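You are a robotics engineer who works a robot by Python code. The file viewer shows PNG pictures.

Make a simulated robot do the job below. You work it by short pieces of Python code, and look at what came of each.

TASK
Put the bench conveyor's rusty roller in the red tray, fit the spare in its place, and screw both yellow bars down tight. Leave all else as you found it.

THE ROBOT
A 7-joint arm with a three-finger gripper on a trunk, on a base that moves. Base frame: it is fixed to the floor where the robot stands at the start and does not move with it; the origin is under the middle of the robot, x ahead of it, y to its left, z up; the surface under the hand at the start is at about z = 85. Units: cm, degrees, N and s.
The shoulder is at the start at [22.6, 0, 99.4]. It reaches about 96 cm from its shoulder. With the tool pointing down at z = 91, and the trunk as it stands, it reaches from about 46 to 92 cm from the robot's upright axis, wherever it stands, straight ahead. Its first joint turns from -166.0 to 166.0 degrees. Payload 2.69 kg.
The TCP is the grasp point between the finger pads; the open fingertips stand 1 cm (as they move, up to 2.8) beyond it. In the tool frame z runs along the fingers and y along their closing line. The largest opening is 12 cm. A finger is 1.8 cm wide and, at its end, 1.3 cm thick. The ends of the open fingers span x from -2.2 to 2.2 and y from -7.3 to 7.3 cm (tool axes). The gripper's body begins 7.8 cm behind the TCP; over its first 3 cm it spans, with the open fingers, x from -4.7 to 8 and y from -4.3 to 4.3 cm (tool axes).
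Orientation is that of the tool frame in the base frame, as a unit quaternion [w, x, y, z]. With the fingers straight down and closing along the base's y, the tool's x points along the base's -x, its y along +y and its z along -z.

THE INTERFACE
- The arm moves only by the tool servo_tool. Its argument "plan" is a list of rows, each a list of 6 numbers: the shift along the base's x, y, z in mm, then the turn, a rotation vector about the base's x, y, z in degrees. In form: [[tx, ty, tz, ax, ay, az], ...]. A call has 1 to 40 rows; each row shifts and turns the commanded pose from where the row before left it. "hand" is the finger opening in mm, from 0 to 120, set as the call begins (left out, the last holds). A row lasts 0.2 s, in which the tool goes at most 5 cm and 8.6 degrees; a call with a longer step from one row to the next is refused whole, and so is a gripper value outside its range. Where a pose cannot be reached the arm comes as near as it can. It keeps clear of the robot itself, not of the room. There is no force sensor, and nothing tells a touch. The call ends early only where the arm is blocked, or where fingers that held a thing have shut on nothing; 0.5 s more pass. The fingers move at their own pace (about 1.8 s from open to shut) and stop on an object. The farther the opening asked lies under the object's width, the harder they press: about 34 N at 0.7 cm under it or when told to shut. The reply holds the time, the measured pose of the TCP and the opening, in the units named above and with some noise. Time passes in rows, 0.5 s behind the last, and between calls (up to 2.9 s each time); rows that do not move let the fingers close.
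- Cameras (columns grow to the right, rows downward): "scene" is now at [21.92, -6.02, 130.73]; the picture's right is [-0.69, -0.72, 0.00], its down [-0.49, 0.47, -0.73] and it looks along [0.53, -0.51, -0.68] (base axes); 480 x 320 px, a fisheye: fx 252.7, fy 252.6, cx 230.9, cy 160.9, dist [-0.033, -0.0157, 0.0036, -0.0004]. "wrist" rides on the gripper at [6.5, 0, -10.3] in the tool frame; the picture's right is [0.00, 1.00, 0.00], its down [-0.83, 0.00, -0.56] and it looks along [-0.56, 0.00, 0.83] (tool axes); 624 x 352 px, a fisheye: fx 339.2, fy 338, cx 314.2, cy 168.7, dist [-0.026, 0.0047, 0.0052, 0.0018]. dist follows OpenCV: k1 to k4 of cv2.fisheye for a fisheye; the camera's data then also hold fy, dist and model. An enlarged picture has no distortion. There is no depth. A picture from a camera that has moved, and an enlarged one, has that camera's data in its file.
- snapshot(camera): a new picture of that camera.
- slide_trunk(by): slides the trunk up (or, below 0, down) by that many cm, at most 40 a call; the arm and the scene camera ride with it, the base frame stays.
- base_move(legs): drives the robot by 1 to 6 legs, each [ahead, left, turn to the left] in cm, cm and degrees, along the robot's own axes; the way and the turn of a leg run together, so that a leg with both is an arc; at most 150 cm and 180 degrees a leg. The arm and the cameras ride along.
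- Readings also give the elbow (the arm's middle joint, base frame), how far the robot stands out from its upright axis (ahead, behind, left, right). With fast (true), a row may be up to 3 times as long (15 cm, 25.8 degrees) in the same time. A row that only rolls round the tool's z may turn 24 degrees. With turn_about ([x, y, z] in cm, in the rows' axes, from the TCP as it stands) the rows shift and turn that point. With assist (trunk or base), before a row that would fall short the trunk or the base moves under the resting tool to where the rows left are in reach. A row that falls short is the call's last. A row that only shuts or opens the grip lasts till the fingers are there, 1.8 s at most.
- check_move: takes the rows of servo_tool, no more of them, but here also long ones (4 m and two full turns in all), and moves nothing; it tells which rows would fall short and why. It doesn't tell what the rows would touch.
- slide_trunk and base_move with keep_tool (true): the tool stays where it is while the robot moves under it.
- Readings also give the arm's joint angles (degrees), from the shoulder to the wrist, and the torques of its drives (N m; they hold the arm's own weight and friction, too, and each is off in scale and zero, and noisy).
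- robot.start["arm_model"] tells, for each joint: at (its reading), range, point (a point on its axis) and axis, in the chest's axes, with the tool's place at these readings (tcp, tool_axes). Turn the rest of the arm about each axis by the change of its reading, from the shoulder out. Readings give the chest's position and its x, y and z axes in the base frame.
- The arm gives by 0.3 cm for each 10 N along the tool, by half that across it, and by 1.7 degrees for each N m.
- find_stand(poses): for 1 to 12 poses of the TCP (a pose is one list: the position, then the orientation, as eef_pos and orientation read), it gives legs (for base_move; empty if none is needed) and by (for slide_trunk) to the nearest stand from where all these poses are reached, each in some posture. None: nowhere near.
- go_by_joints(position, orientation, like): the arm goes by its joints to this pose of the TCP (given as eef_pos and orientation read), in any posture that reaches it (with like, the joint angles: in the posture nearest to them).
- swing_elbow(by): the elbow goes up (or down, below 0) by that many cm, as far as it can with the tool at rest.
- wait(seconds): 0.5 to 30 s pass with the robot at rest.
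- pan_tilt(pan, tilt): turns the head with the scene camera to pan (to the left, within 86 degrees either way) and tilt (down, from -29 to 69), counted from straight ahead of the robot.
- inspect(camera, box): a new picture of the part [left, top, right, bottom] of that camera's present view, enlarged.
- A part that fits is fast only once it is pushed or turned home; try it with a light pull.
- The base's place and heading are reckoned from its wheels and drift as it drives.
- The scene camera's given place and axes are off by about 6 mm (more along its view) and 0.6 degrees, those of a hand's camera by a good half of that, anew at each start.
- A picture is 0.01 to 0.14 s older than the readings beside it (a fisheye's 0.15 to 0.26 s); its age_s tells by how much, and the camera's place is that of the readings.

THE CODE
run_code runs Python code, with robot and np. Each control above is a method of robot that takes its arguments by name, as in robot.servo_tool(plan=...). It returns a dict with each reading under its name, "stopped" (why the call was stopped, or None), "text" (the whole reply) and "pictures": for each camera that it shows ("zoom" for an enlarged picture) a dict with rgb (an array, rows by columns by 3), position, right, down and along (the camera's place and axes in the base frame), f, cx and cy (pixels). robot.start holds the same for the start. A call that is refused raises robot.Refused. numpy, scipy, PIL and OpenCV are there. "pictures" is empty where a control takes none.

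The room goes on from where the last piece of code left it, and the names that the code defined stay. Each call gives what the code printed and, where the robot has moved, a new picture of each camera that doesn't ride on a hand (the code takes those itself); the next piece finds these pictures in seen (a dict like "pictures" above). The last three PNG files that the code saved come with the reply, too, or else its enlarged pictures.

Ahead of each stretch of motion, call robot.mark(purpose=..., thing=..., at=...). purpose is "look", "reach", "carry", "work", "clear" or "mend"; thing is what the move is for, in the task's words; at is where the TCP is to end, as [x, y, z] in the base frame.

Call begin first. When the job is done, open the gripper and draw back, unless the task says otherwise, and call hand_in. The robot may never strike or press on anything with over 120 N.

Request:
begin()

```text
The code runs in /workdir/runs/start0.
time_s: 0.0
eef_pos: [44.19, -22.64, 108.52]
orientation: [0.0, 0.001, 1.0, 0.0]
grip_width: 12.03
joint angles: [-21.1, 115.1, 49.7, 113.7, 48.0, 111.4, 69.8]
joint torques: [0.31, 11.28, -7.11, -5.44, 0.08, 0.01, -0.24]
elbow: [53.07, 8.96, 116.55]
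trunk travel left (down, up): [-57.1, 4.2]
robot x, y, heading: [-0.06, -0.3, -0.1]
stands out: [60.6, 30.6, 30.6, 30.8]
chest position: [12.54, -0.02, 99.55]
chest axes: [[1.0, 0.0, 0.0], [0.0, 1.0, 0.0], [0.0, 0.0, 1.0]]
head pan, tilt: [-43.6, 42.9]
at 0 s; pictures: scene
```

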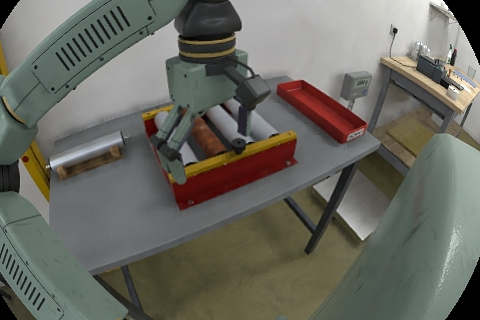

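```python
from PIL import Image
import json
print({k:v for k,v in robot.start.items() if k not in('pictures','text')})
r=robot.snapshot(camera='wrist')
W0=r['pictures']['wrist']
print({k:v for k,v in W0.items() if k!='rgb'})
Image.fromarray(W0['rgb']).resize((1248,704),Image.LANCZOS).save('w0.png')
r=robot.snapshot(camera='scene')
S0=r['pictures']['scene']
print({k:v for k,v in S0.items() if k!='rgb'})
Image.fromarray(S0['rgb']).resize((1440,960),Image.LANCZOS).save('s0.png')
r=robot.inspect(camera='scene',box=[130,80,310,220])
Z=r['pictures']['zoom']
print({k:v for k,v in Z.items() if k!='rgb'},Z['rgb'].shape)
Image.fromarray(Z['rgb']).save('z0.png')
```

```text
{'stopped': None, 'time_s': 0.0, 'eef_pos': [44.19, -22.64, 108.52], 'orientation': [0.0, 0.001, 1.0, 0.0], 'grip_width': 12.03, 'joint angles': [-21.1, 115.1, 49.7, 113.7, 48.0, 111.4, 69.8], 'joint torques': [0.31, 11.28, -7.11, -5.44, 0.08, 0.01, -0.24], 'elbow': [53.07, 8.96, 116.55], 'trunk travel left (down, up)': [-57.1, 4.2], 'robot x, y, heading': [-0.06, -0.3, -0.1], 'stands out': [60.6, 30.6, 30.6, 30.8], 'chest position': [12.54, -0.02, 99.55], 'chest axes': [[1.0, 0.0, 0.0], [0.0, 1.0, 0.0], [0.0, 0.0, 1.0]], 'head pan, tilt': [-43.6, 42.9], 'arm_model': {'at': [-21.05, 115.07, 49.74, 113.66, 47.97, 111.44, 69.78], 'range': [[-164.0, 164.0], [-66.0, 124.0], [-147.0, 147.0], [2.0, 147.0], [-164.0, 164.0], [-115.0, 115.0], [-172.0, 172.0]], 'point': [[10.0, 0.0, 10.0], [10.0, 0.0, 0.0], [19.13, 3.51, 4.58], [40.5, 8.86, 17.32], [39.54, -1.3, 23.73], [31.66, -22.67, 32.7], [31.65, -22.67, 25.7]], 'axis': [[0.0, 0.0, -1.0], [0.3593, -0.9332, 0.0], [0.8453, 0.3254, 0.4237], [0.5339, -0.487, -0.6912], [-0.3222, -0.873, 0.3661], [0.9381, -0.3463, 0.0], [-0.0002, -0.0005, -1.0]], 'slides': [False, False, False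, False, False, False, False], 'tcp': [31.65, -22.68, 9.16], 'tool_axes': [[-1.0, 0.0007, 0.0002], [0.0007, 1.0, -0.0005], [-0.0002, -0.0005, -1.0]]}}
{'position': array([ 37.77, -22.73, 118.9 ]), 'right': array([-4.1e-03,  1.0e+00, -3.0e-04]), 'down': array([0.831 , 0.0036, 0.5562]), 'along': array([ 0.5562,  0.002 , -0.831 ]), 'f': 339.2, 'cx': 314.2, 'cy': 168.7, 'fy': 338.0, 'dist': array([-0.026 ,  0.0047,  0.0052,  0.0018]), 'model': 'fisheye', 'age_s': 0.162}
{'position': array([ 21.92,  -6.02, 130.73]), 'right': array([-0.69  , -0.7238,  0.    ]), 'down': array([-0.4926,  0.4696, -0.7327]), 'along': array([ 0.5303, -0.5055, -0.6806]), 'f': 252.7, 'cx': 230.9, 'cy': 160.9, 'fy': 252.6, 'dist': array([-0.033 , -0.0157,  0.0036, -0.0004]), 'model': 'fisheye', 'age_s': 0.168}
{'position': array([ 21.92,  -6.02, 130.73]), 'right': array([-0.69  , -0.7238,  0.    ]), 'down': array([-0.4926,  0.4696, -0.7327]), 'along': array([ 0.5303, -0.5055, -0.6806]), 'f': 613.6, 'cx': 271.9, 'cy': 270.7, 'age_s': 0.168} (480, 480, 3)
at 0 s; pictures: w0.png, s0.png, z0.png
```

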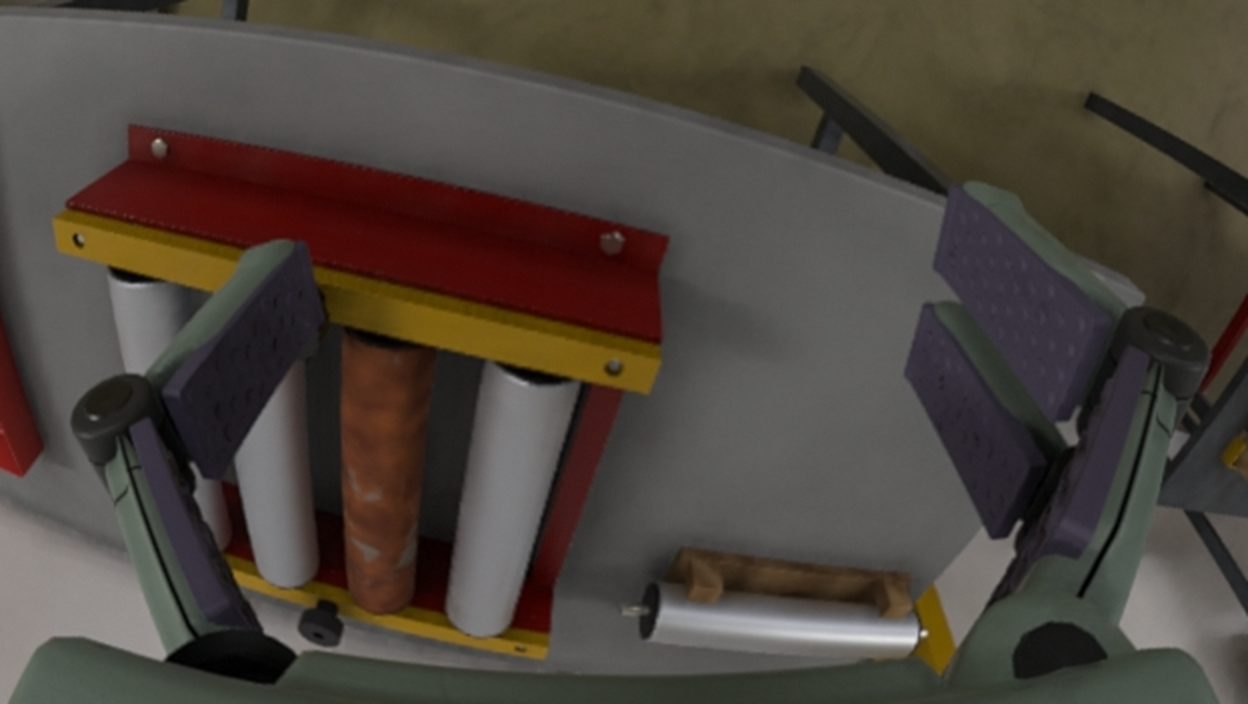

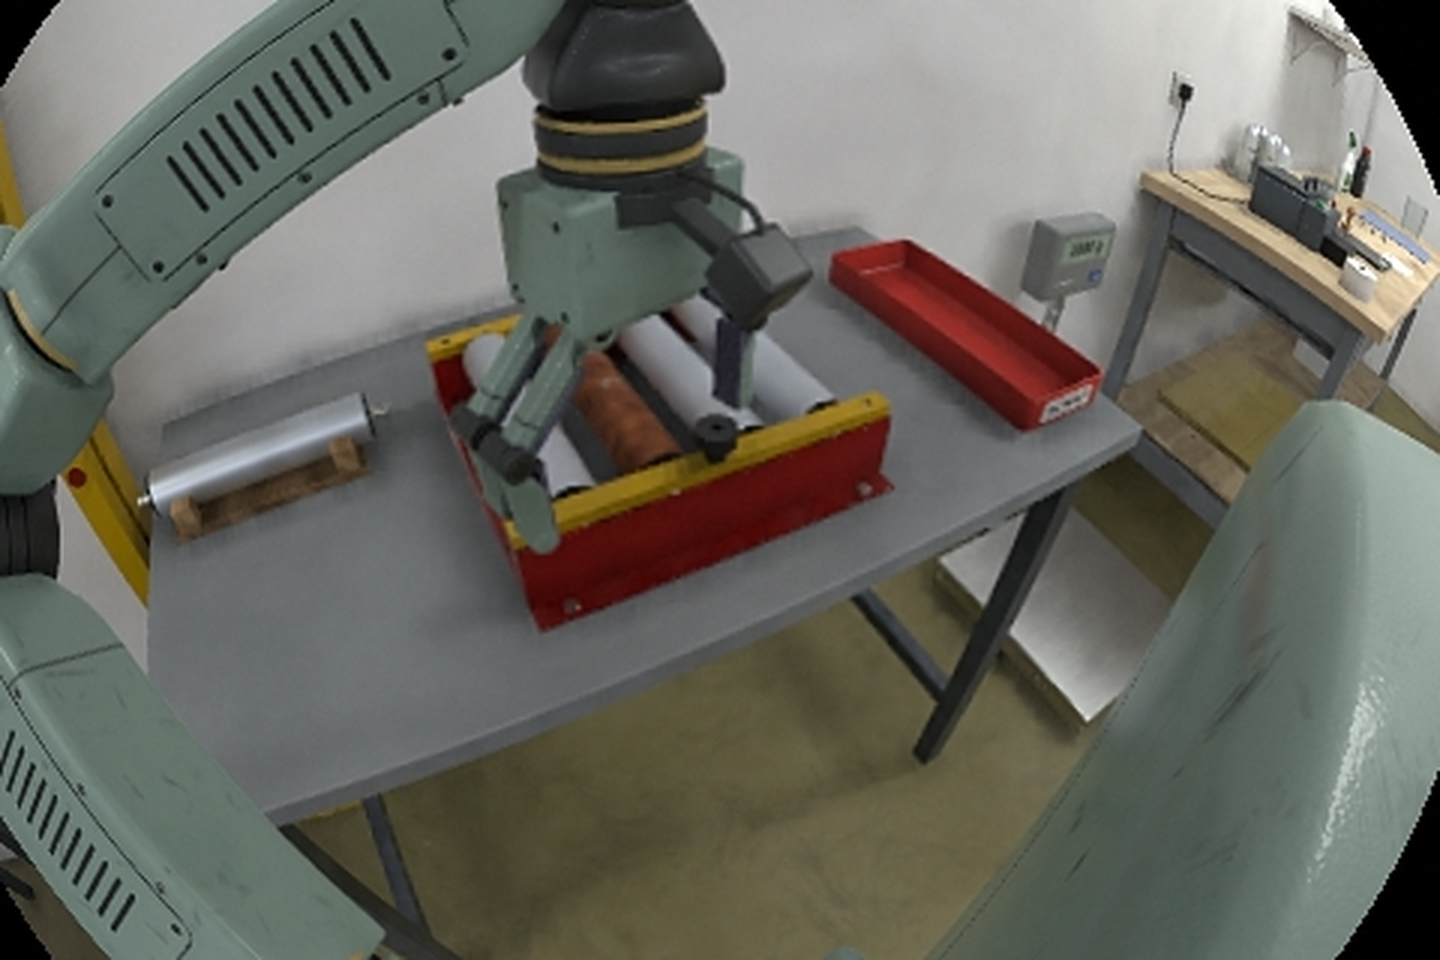

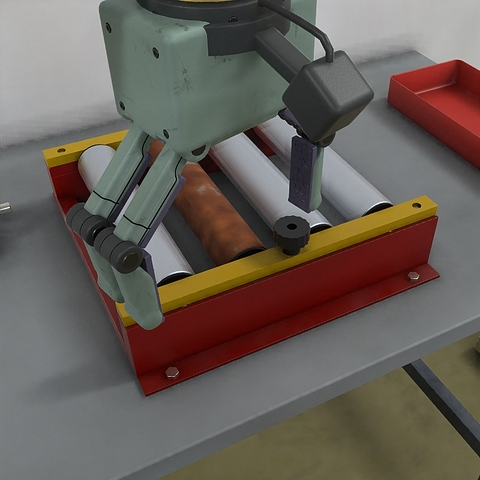

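```python
import cv2
from scipy.spatial.transform import Rotation as Rot
def zoom(cam,box,name=None,scale=2):
    r=robot.inspect(camera=cam,box=[int(b) for b in box]); Z=r['pictures']['zoom']
    if name:
        im=Image.fromarray(Z['rgb']); im.resize((im.width*scale,im.height*scale),Image.LANCZOS).save(name)
    return Z
def ray(P,u,v):
    if P.get('model')=='fisheye':
        K=np.array([[P['f'],0,P['cx']],[0,P['fy'],P['cy']],[0,0,1.]])
        xy=cv2.fisheye.undistortPoints(np.array([[[u,v]]],float),K,np.array(P['dist'],float))[0,0]
    else:
        xy=np.array([(u-P['cx'])/P['f'],(v-P['cy'])/P.get('fy',P['f'])])
    d=xy[0]*np.array(P['right'])+xy[1]*np.array(P['down'])+np.array(P['along'])
    return np.array(P['position'],float),d/np.linalg.norm(d)
def onz(P,u,v,z):
    o,d=ray(P,u,v); return o+d*(z-o[2])/d[2]
def proj(P,X):
    X=np.atleast_2d(np.array(X,float))-np.array(P['position'])
    c=np.stack([X@np.array(P['right']),X@np.array(P['down']),X@np.array(P['along'])],1)
    if P.get('model')=='fisheye':
        r=np.hypot(c[:,0],c[:,1]); th=np.arctan2(r,c[:,2]); k=P['dist']
        td=th*(1+k[0]*th**2+k[1]*th**4+k[2]*th**6+k[3]*th**8)
        return np.stack([P['cx']+P['f']*td*c[:,0]/r,P['cy']+P['fy']*td*c[:,1]/r],1)
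    return np.stack([P['cx']+P['f']*c[:,0]/c[:,2],P['cy']+P['f']*c[:,1]/c[:,2]],1)
def tri(*obs):
    A=np.zeros((3,3));b=np.zeros(3);L=[]
    for P,u,v in obs:
        o,d=ray(P,u,v);M=np.eye(3)-np.outer(d,d);A+=M;b+=M@o;L.append((o,M))
    X=np.linalg.solve(A,b)
    return X.round(2),[round(float(np.linalg.norm(M@(X-o))),2) for o,M in L]
Za=zoom('scene',[215,120,305,180],'a.png')
Zb=zoom('scene',[135,95,215,215],'b.png')
Zc=zoom('scene',[40,115,140,195],'c.png')
for Z in(Za,Zb,Zc):print(Z['rgb'].shape,{k:v for k,v in Z.items() if k!='rgb'})
```

```text
(480, 480, 3) {'position': array([ 21.92,  -6.02, 130.73]), 'right': array([-0.69  , -0.7238,  0.    ]), 'down': array([-0.4926,  0.4696, -0.7327]), 'along': array([ 0.5303, -0.5055, -0.6806]), 'f': 1297.6, 'cx': 82.6, 'cy': 298.6, 'age_s': 0.168}
(480, 480, 3) {'position': array([ 21.92,  -6.02, 130.73]), 'right': array([-0.69  , -0.7238,  0.    ]), 'down': array([-0.4926,  0.4696, -0.7327]), 'along': array([ 0.5303, -0.5055, -0.6806]), 'f': 933.6, 'cx': 461.8, 'cy': 264.6, 'age_s': 0.168}
(480, 480, 3) {'position': array([ 21.92,  -6.02, 130.73]), 'right': array([-0.69  , -0.7238,  0.    ]), 'down': array([-0.4926,  0.4696, -0.7327]), 'along': array([ 0.5303, -0.5055, -0.6806]), 'f': 775.1, 'cx': 772.8, 'cy': 264.1, 'age_s': 0.168}
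at 0 s; pictures: a.png, b.png, c.png
```

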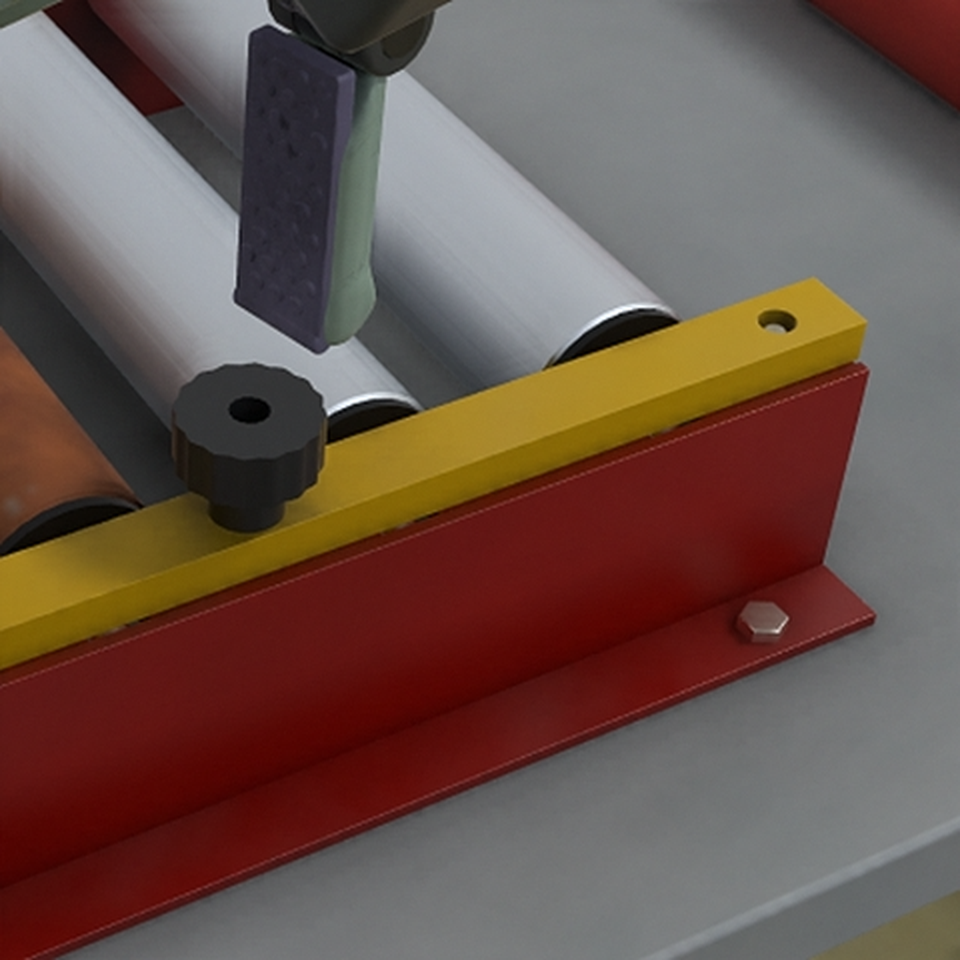

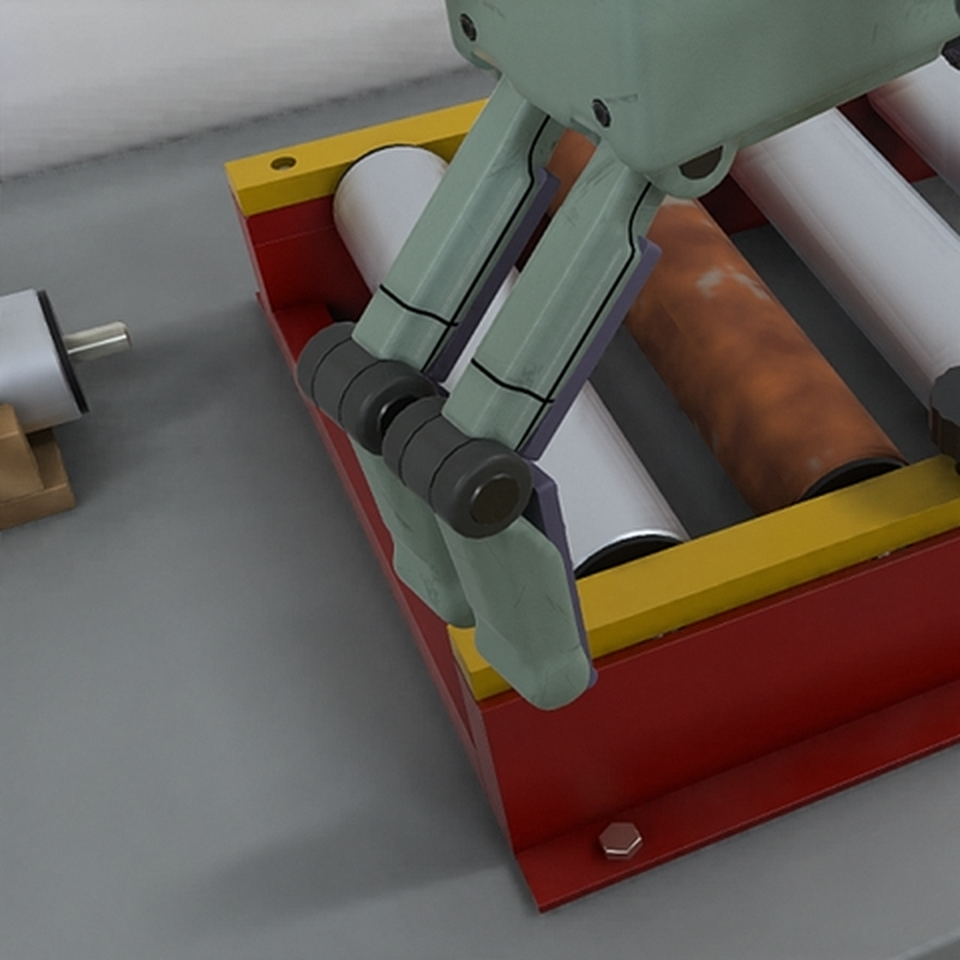

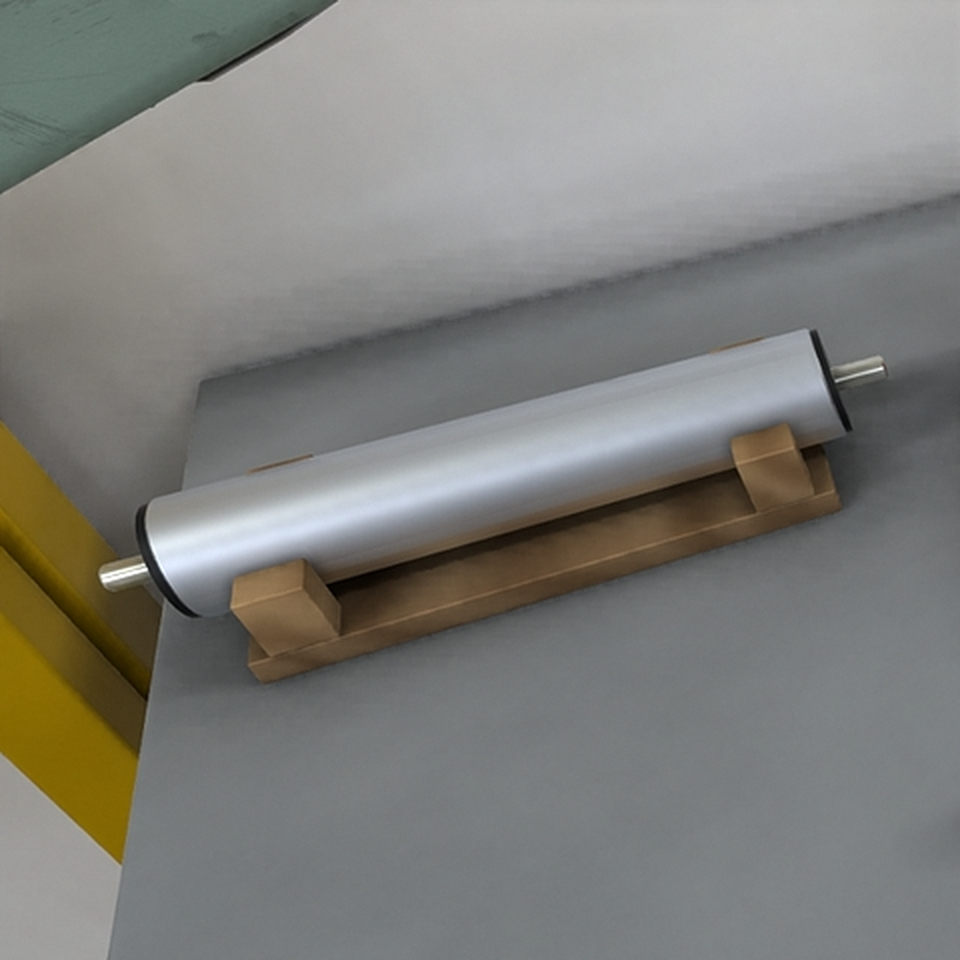

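```python
Wa=zoom('wrist',[15,50,195,190],'a.png')
Wb=zoom('wrist',[170,100,350,240],'b.png')
Wc=zoom('wrist',[100,230,300,350],'c.png')
for Z in(Wa,Wb,Wc):print(Z['rgb'].shape,{k:v for k,v in Z.items() if k!='rgb'})
```

```text
(624, 624, 3) {'position': array([ 37.77, -22.73, 118.9 ]), 'right': array([-4.1e-03,  1.0e+00, -3.0e-04]), 'down': array([0.831 , 0.0036, 0.5562]), 'along': array([ 0.5562,  0.002 , -0.831 ]), 'f': 644.5, 'cx': 861.4, 'cy': 454.5, 'age_s': 0.162}
(624, 624, 3) {'position': array([ 37.77, -22.73, 118.9 ]), 'right': array([-4.1e-03,  1.0e+00, -3.0e-04]), 'down': array([0.831 , 0.0036, 0.5562]), 'along': array([ 0.5562,  0.002 , -0.831 ]), 'f': 1092.8, 'cx': 506.2, 'cy': 307.2, 'age_s': 0.162}
(624, 624, 3) {'position': array([ 37.77, -22.73, 118.9 ]), 'right': array([-4.1e-03,  1.0e+00, -3.0e-04]), 'down': array([0.831 , 0.0036, 0.5562]), 'along': array([ 0.5562,  0.002 , -0.831 ]), 'f': 772.5, 'cx': 656.6, 'cy': -38.1, 'age_s': 0.162}
at 0 s; pictures: a.png, b.png, c.png
```

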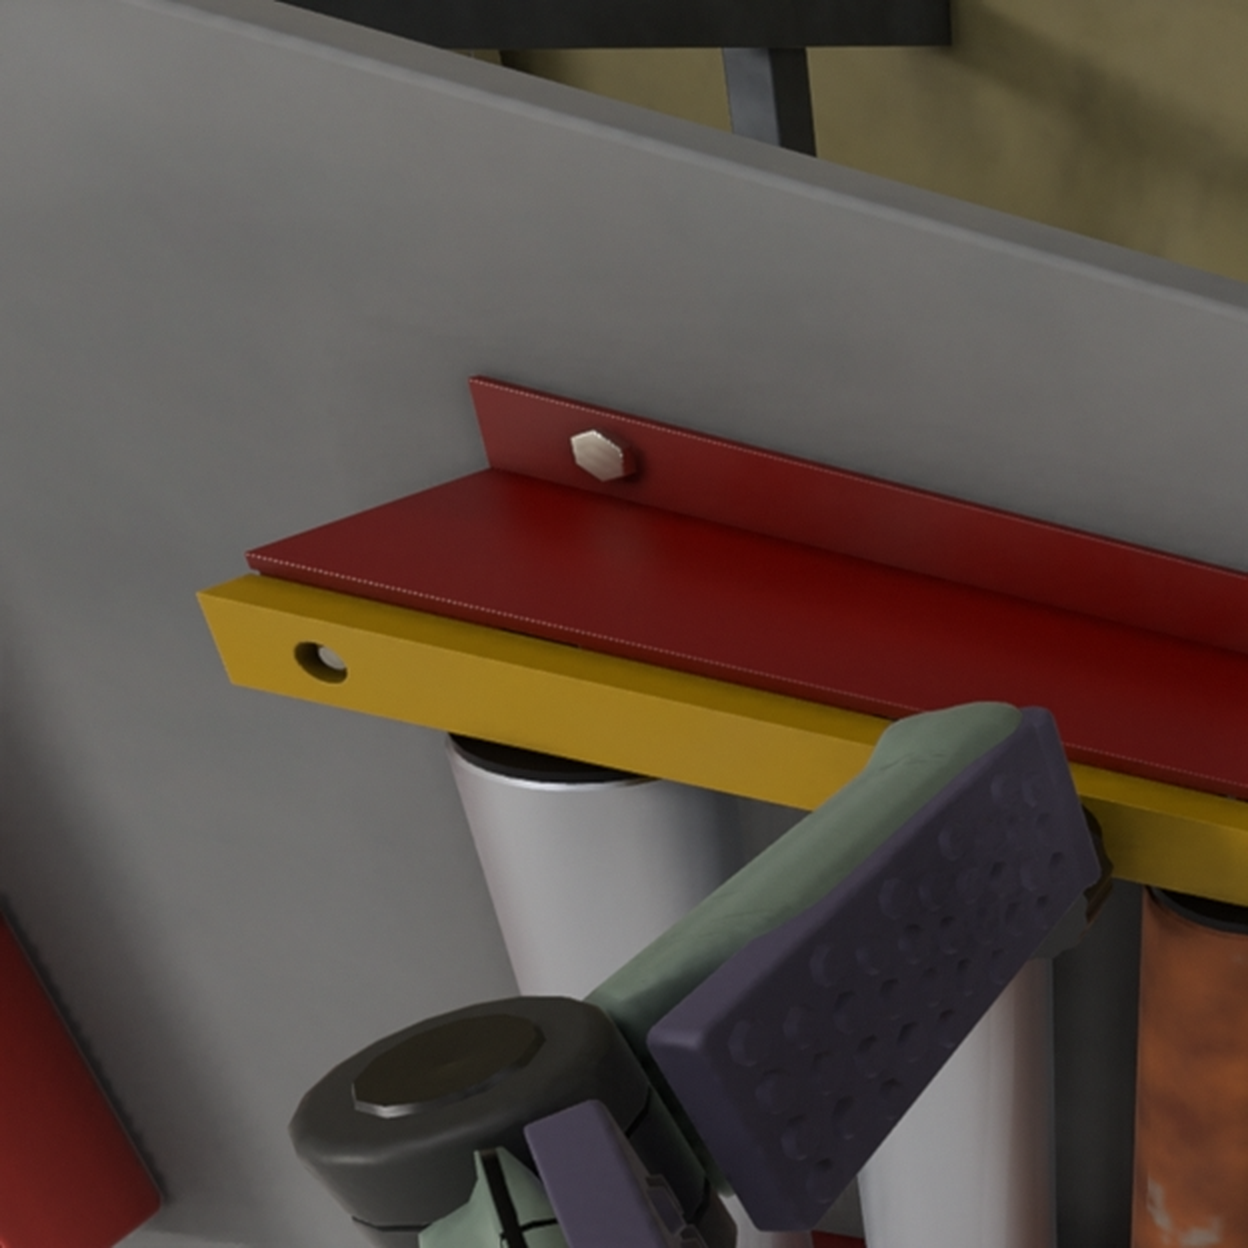

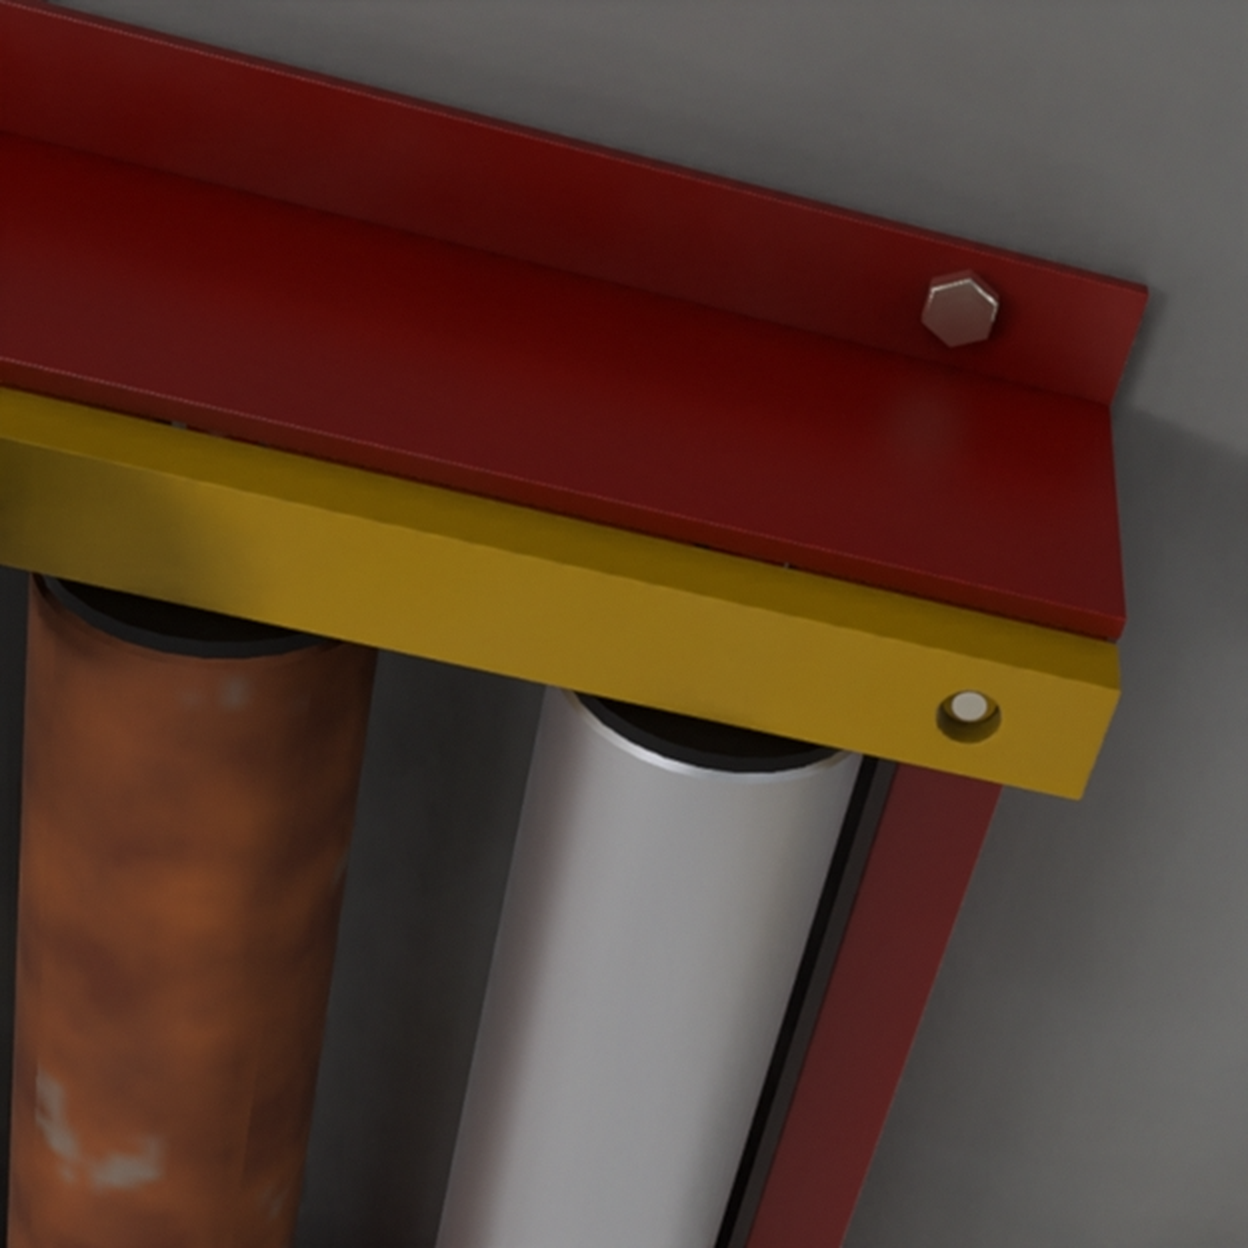

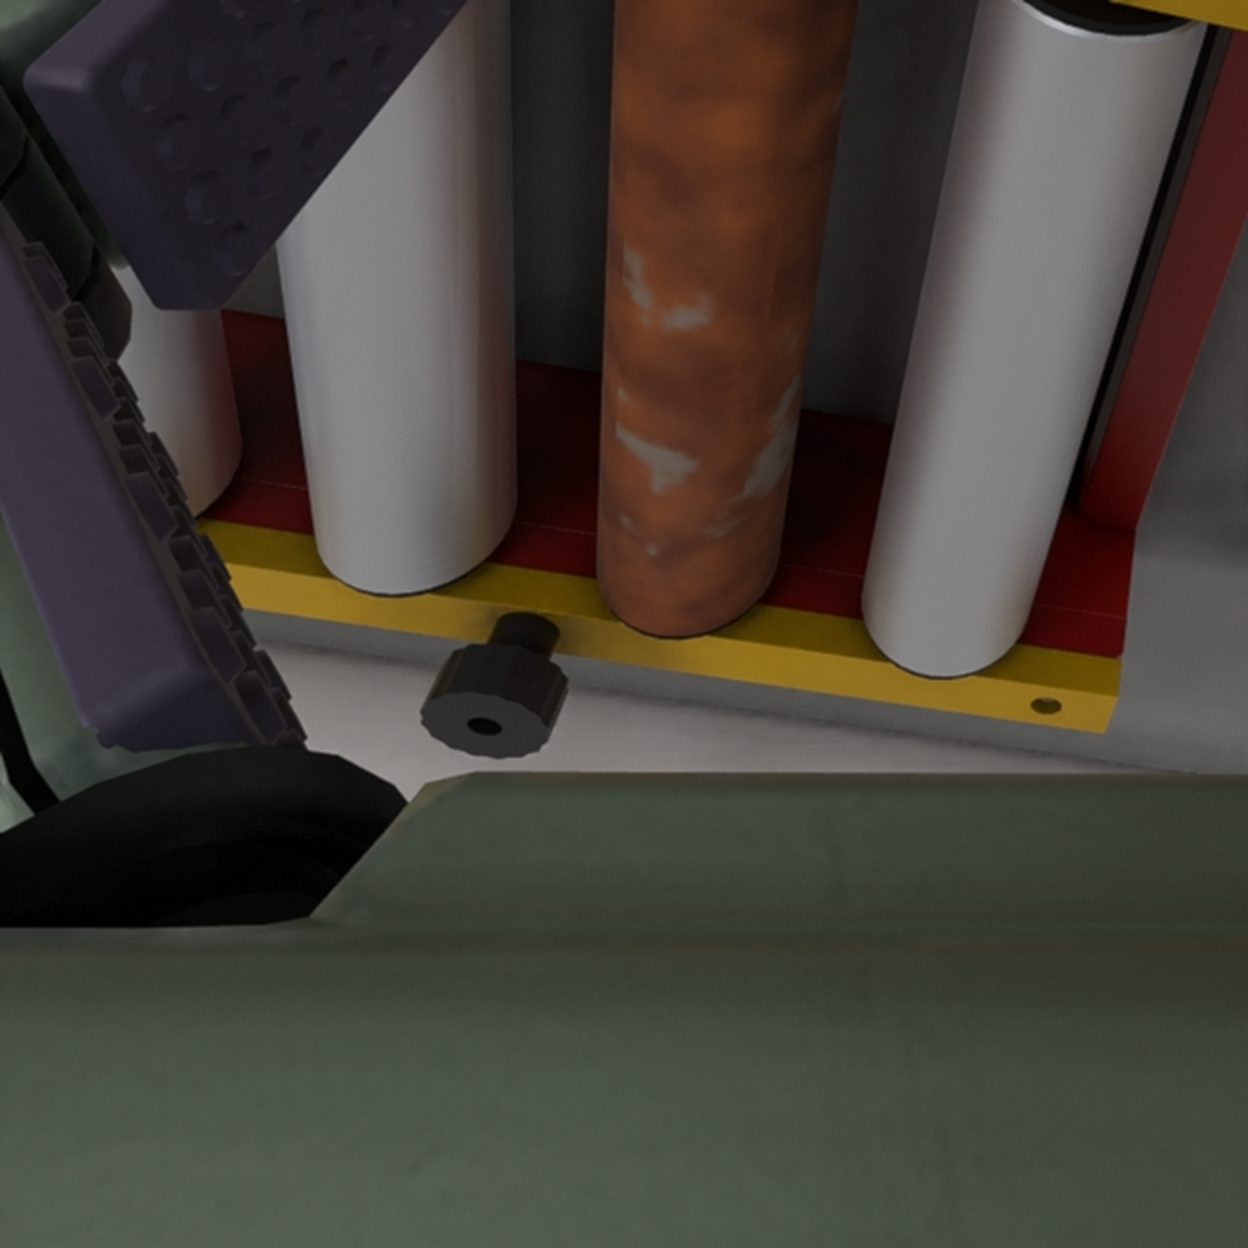

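```python
def h(P,u,v,s=2): return (P,(u+.5)/s-.5,(v+.5)/s-.5)
pts={
'nR hole':(h(Za,777,321),h(Wa,321,662)),
'nR farcorner':(h(Za,812,277),h(Wa,231,683)),
'nR nearcorner':(h(Za,866,322),h(Wa,197,594)),
'boltR':(h(Za,763,617),h(Wa,597,454)),
'flangeR':(h(Za,875,614),h(Wa,470,378)),
'redtopR':(h(Za,868,368),h(Wa,246,553)),
'boltL':(h(Zb,621,836),h(Wb,960,313)),
'flangeL':(h(Zb,540,906),h(Wb,1146,292)),
'fL hole':(h(Zb,283,163),h(Wc,1046,706)),
'fL farcorner':(h(Zb,225,162),h(Wc,1105,732)),
'nL farcorner':(h(Zb,448,626),h(Wb,1081,798)),
'nL nearcorner':(h(Zb,473,674),h(Wb,1120,690)),
}
for k,v in pts.items(): print(k,*tri(*v))
Zt=zoom('scene',[260,60,390,170],'a.png')
Zk=zoom('scene',[220,128,258,166],'b.png')
Ws=zoom('wrist',[300,240,480,350],'c.png')
```

```text
nR hole [ 49.38 -53.79  91.59] [0.39, 0.39]
nR farcorner [ 49.64 -55.49  92.04] [0.44, 0.44]
nR nearcorner [ 47.65 -55.07  91.91] [0.44, 0.44]
boltR [ 46.8  -51.72  84.29] [0.34, 0.34]
flangeR [ 44.95 -54.12  84.15] [0.36, 0.36]
redtopR [ 47.15 -54.76  90.84] [0.39, 0.39]
boltL [ 54.   -23.64  85.21] [0.16, 0.16]
flangeL [ 53.76 -20.47  84.9 ] [0.13, 0.13]
fL hole [ 82.18 -30.39  93.61] [0.28, 0.28]
fL farcorner [ 83.4  -28.73  93.77] [0.24, 0.24]
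nL farcorner [ 58.25 -21.69  92.79] [0.28, 0.28]
nL nearcorner [ 56.27 -21.18  92.72] [0.3, 0.3]
at 0 s; pictures: a.png, b.png, c.png
```

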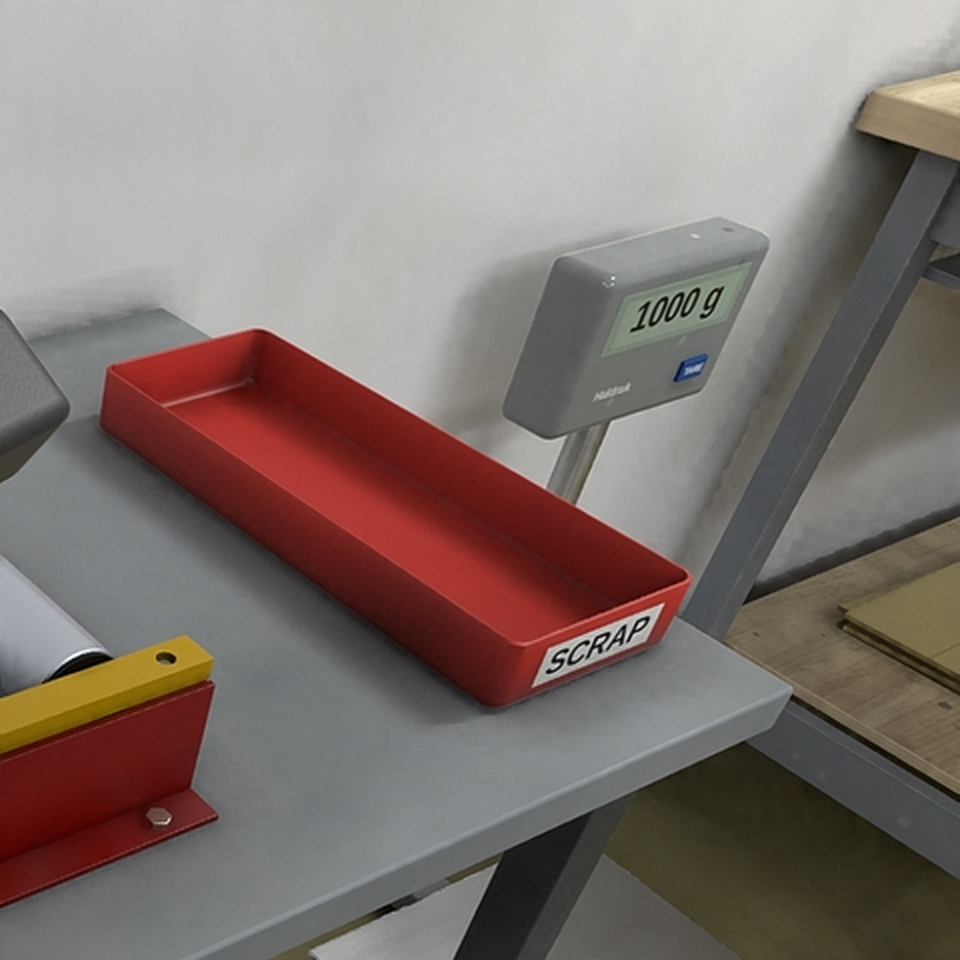

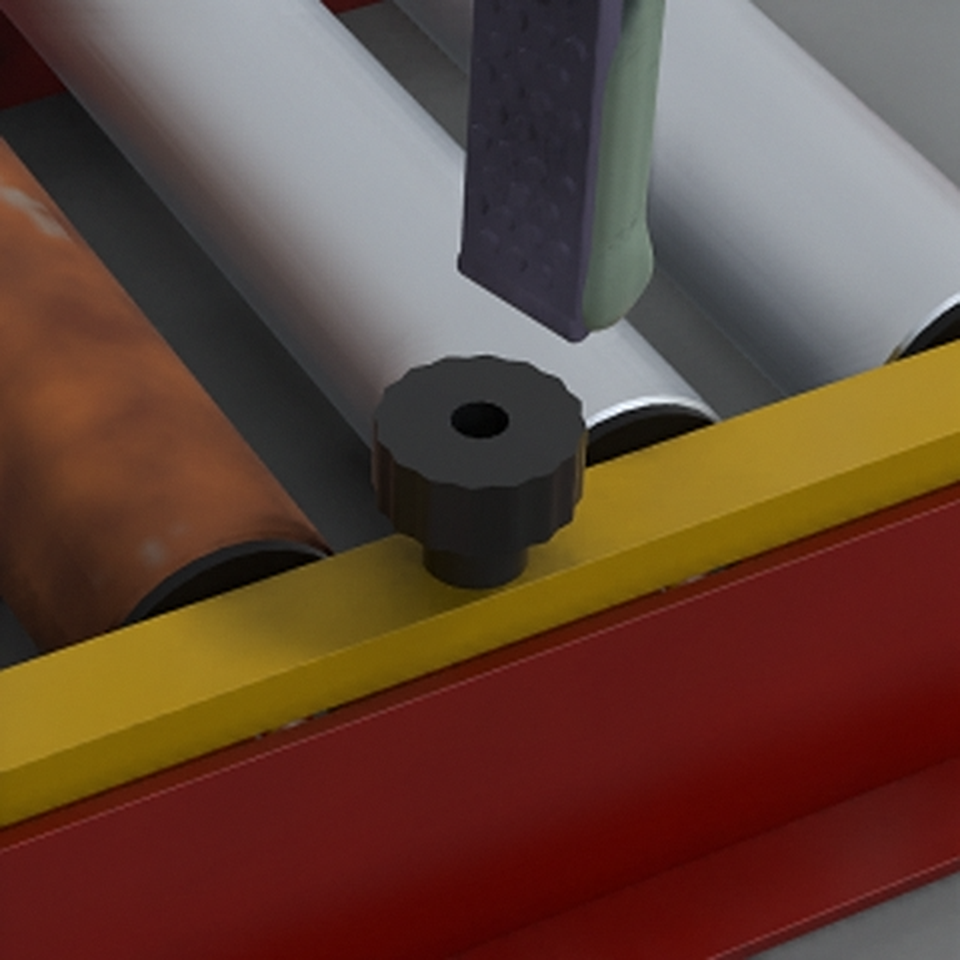

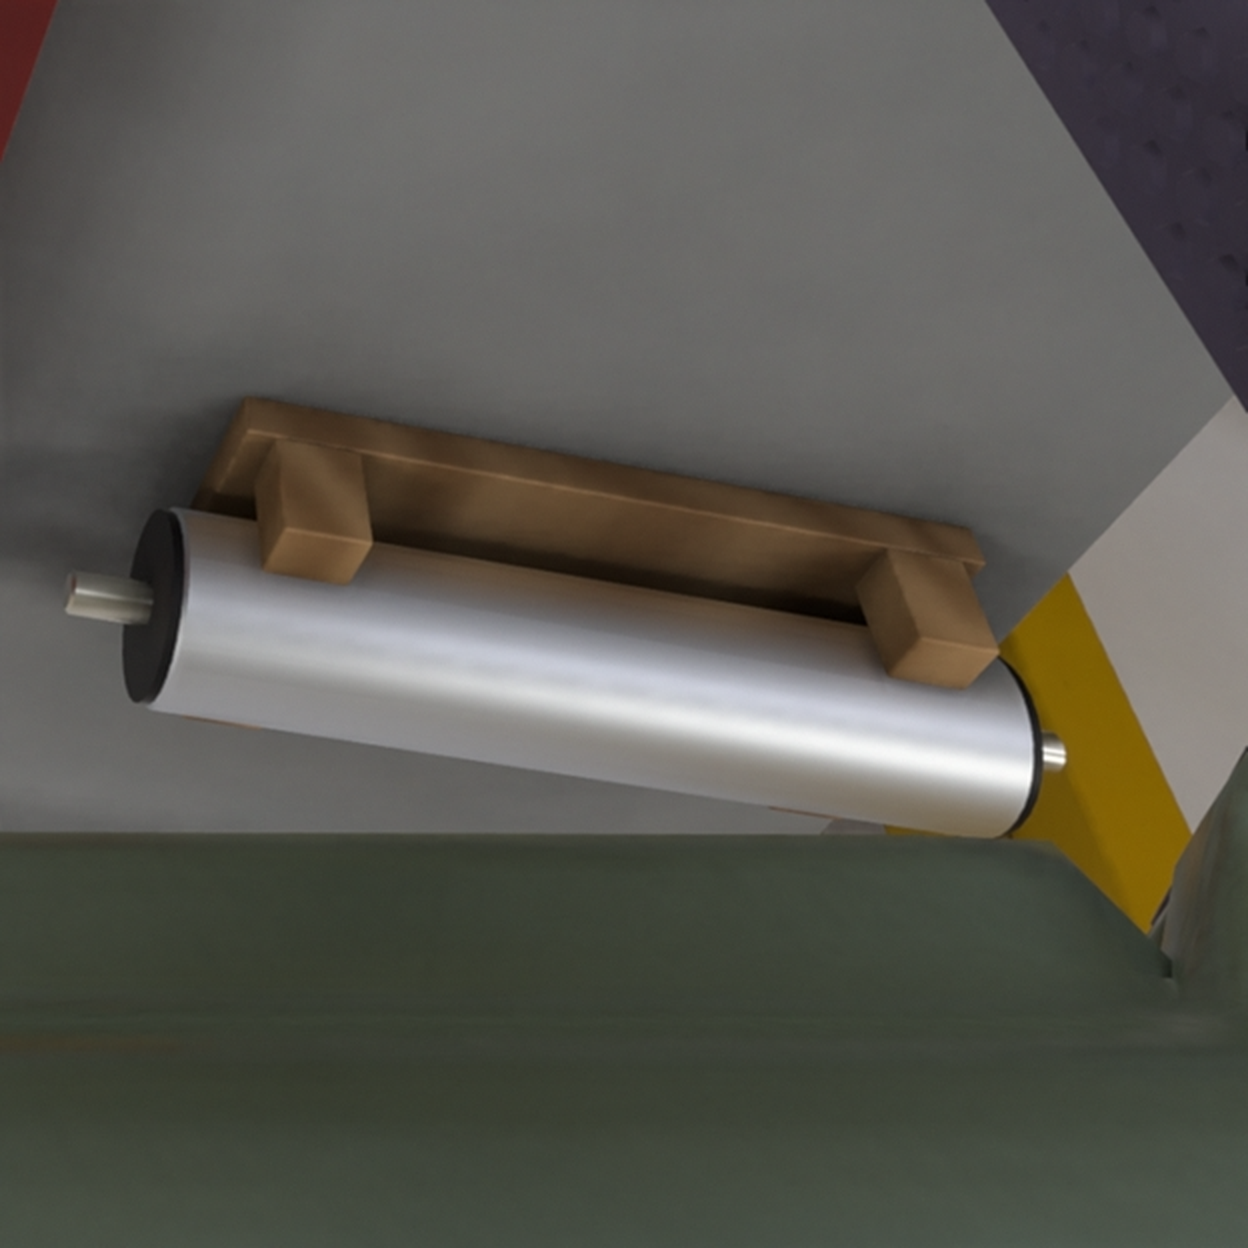

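```python
def oz(P,u,v,z,s=2): return onz(*h(P,u,v,s),z).round(1)
print('table FR',oz(Zt,793,688,85),'BR',oz(Zt,160,308,85),'BL',oz(Zc,201,381,85),'left edge',oz(Zc,108,958,85),'front',oz(S0,260,810,85,3),oz(S0,700,645,85,3))
print('tray bottom',oz(Zt,100,428,85),oz(Zt,495,712,85),oz(Zt,664,640,85))
print('tray top',[oz(Zt,*p,90) for p in[(105,367),(262,327),(693,577),(517,648)]])
print('spare ends',tri(h(Zc,884,367),h(Ws,72,594)),tri(h(Zc,103,578),h(Ws,1060,752)))
print('cradle',tri(h(Zc,840,510),h(Ws,246,398)),tri(h(Zc,264,683),h(Ws,970,529)))
print('near knob',oz(Zk,479,419,96),'far knob',oz(Wc,485,726,96))
def topview(P,z,x0,x1,y0,y1,res=8):
    xs=np.arange(x1,x0,-1/res);ys=np.arange(y1,y0,-1/res)
    X,Y=np.meshgrid(xs,ys,indexing='ij')
    uv=proj(P,np.stack([X.ravel(),Y.ravel(),np.full(X.size,z)],1)).reshape(*X.shape,2).astype(np.float32)
    im=cv2.remap(P['rgb'],uv[...,0],uv[...,1],cv2.INTER_CUBIC)
    for x in range(int(np.ceil(x0/10))*10,int(x1),10):
        r=int((x1-x)*res);cv2.line(im,(0,r),(im.shape[1],r),(0,255,255),1);cv2.putText(im,str(x),(2,r-2),0,.5,(255,255,0),1)
    for y in range(int(np.ceil(y0/10))*10,int(y1),10):
        c=int((y1-y)*res);cv2.line(im,(c,0),(c,im.shape[0]),(0,255,255),1);cv2.putText(im,str(y),(c+2,14),0,.5,(255,255,0),1)
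    return im
Image.fromarray(topview(S0,85,10,115,-110,30)).save('a.png')
```

```text
table FR [ 29.1 -83.2  85. ] BR [ 82.  -98.3  85. ] BL [110.   -0.2  85. ] left edge [75.4  9.3 85. ] front [54.2  5.4 85. ] [ 44.7 -28.4  85. ]
tray bottom [ 72.8 -79.3  85. ] [ 39.1 -69.8  85. ] [ 35.7 -82.6  85. ]
tray top [array([ 72.3, -78.1,  90. ]), array([ 68.7, -90.8,  90. ]), array([ 35.5, -81. ,  90. ]), array([ 38.9, -68.3,  90. ])]
spare ends (array([ 82.54, -22.98,  89.28]), [0.29, 0.29]) (array([89.94,  4.73, 89.46]), [0.1, 0.1])
cradle (array([ 79.88, -18.35,  85.26]), [0.24, 0.24]) (array([85.04,  2.35, 85.71]), [0.16, 0.16])
near knob [ 52.  -37.2  96. ] far knob [ 79.6 -45.2  96. ]
at 0 s; pictures: a.png
```

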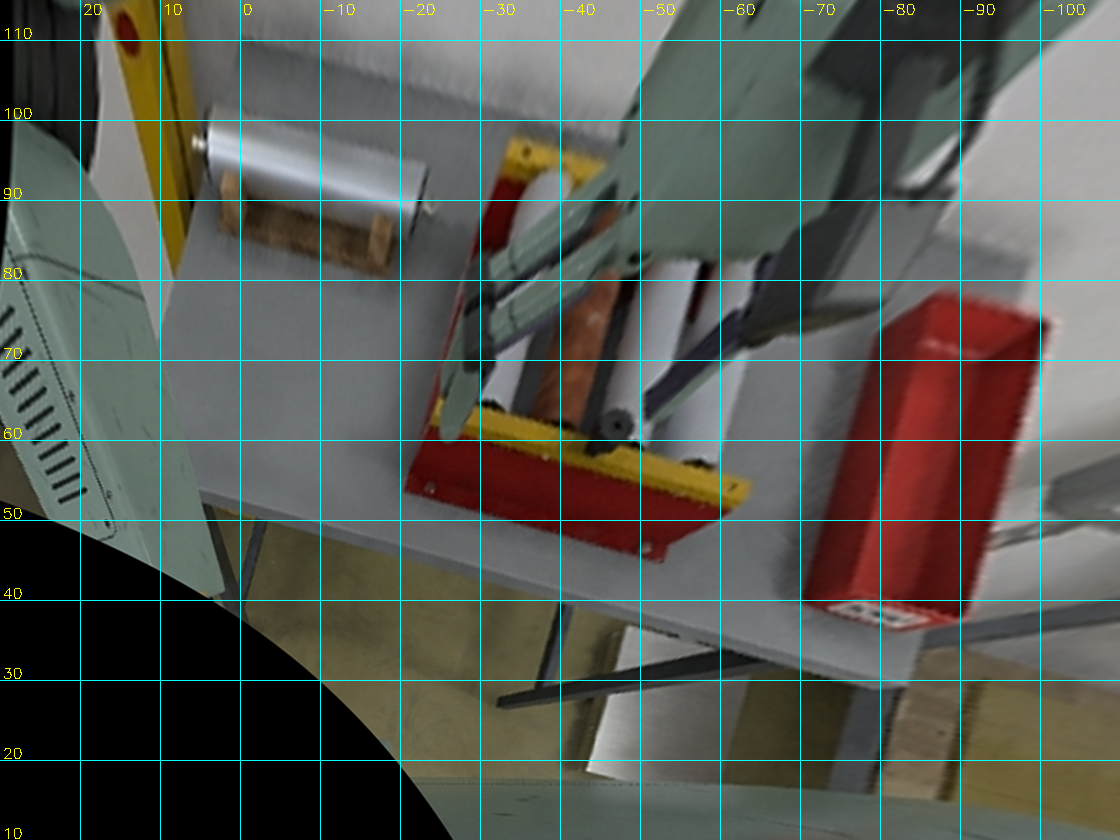

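```python
Image.fromarray(topview(S0,0,-60,120,-160,50,res=5)).save('a.png')
TH=-15.0
def uv2xy(u,v,th=None):
    t=np.radians(TH if th is None else th);return np.array([u*np.cos(t)-v*np.sin(t),u*np.sin(t)+v*np.cos(t)])
R0=Rot.from_quat([0,1,0,0])
def Ryaw(y): return Rot.from_euler('z',y,degrees=True)*R0
def q_of(R): q=R.as_quat(); return [float(q[3]),float(q[0]),float(q[1]),float(q[2])]
def R_of(q): return Rot.from_quat([q[1],q[2],q[3],q[0]])
P=[]
for (u,v,z,yaw) in [(60.7,-23.1,97,0),(60.7,-23.1,105,75),(87.5,-23.1,97,0),(87.5,-23.1,105,-105),(72.7,-62.8,102,-15),(72.7,-62.8,90,-15),(85.6,13.5,91,75),(85.6,13.5,103,75),(96,-23.1,88,-105),(96,-23.1,100,-105)]:
    P.append([*uv2xy(u,v).round(1).tolist(),z,*q_of(Ryaw(yaw))])
print(robot.find_stand(poses=P)['text'])
P.append([*uv2xy(53.7,-23.1).round(1).tolist(),88,*q_of(Ryaw(75))])
print(robot.find_stand(poses=P)['text'])
```

```text
legs: [[15.0, -22.5, 0.0], [0.0, 0.0, -15.0]]
by: 0.0
legs: None
by: None
at 0 s; pictures: scene, a.png
```

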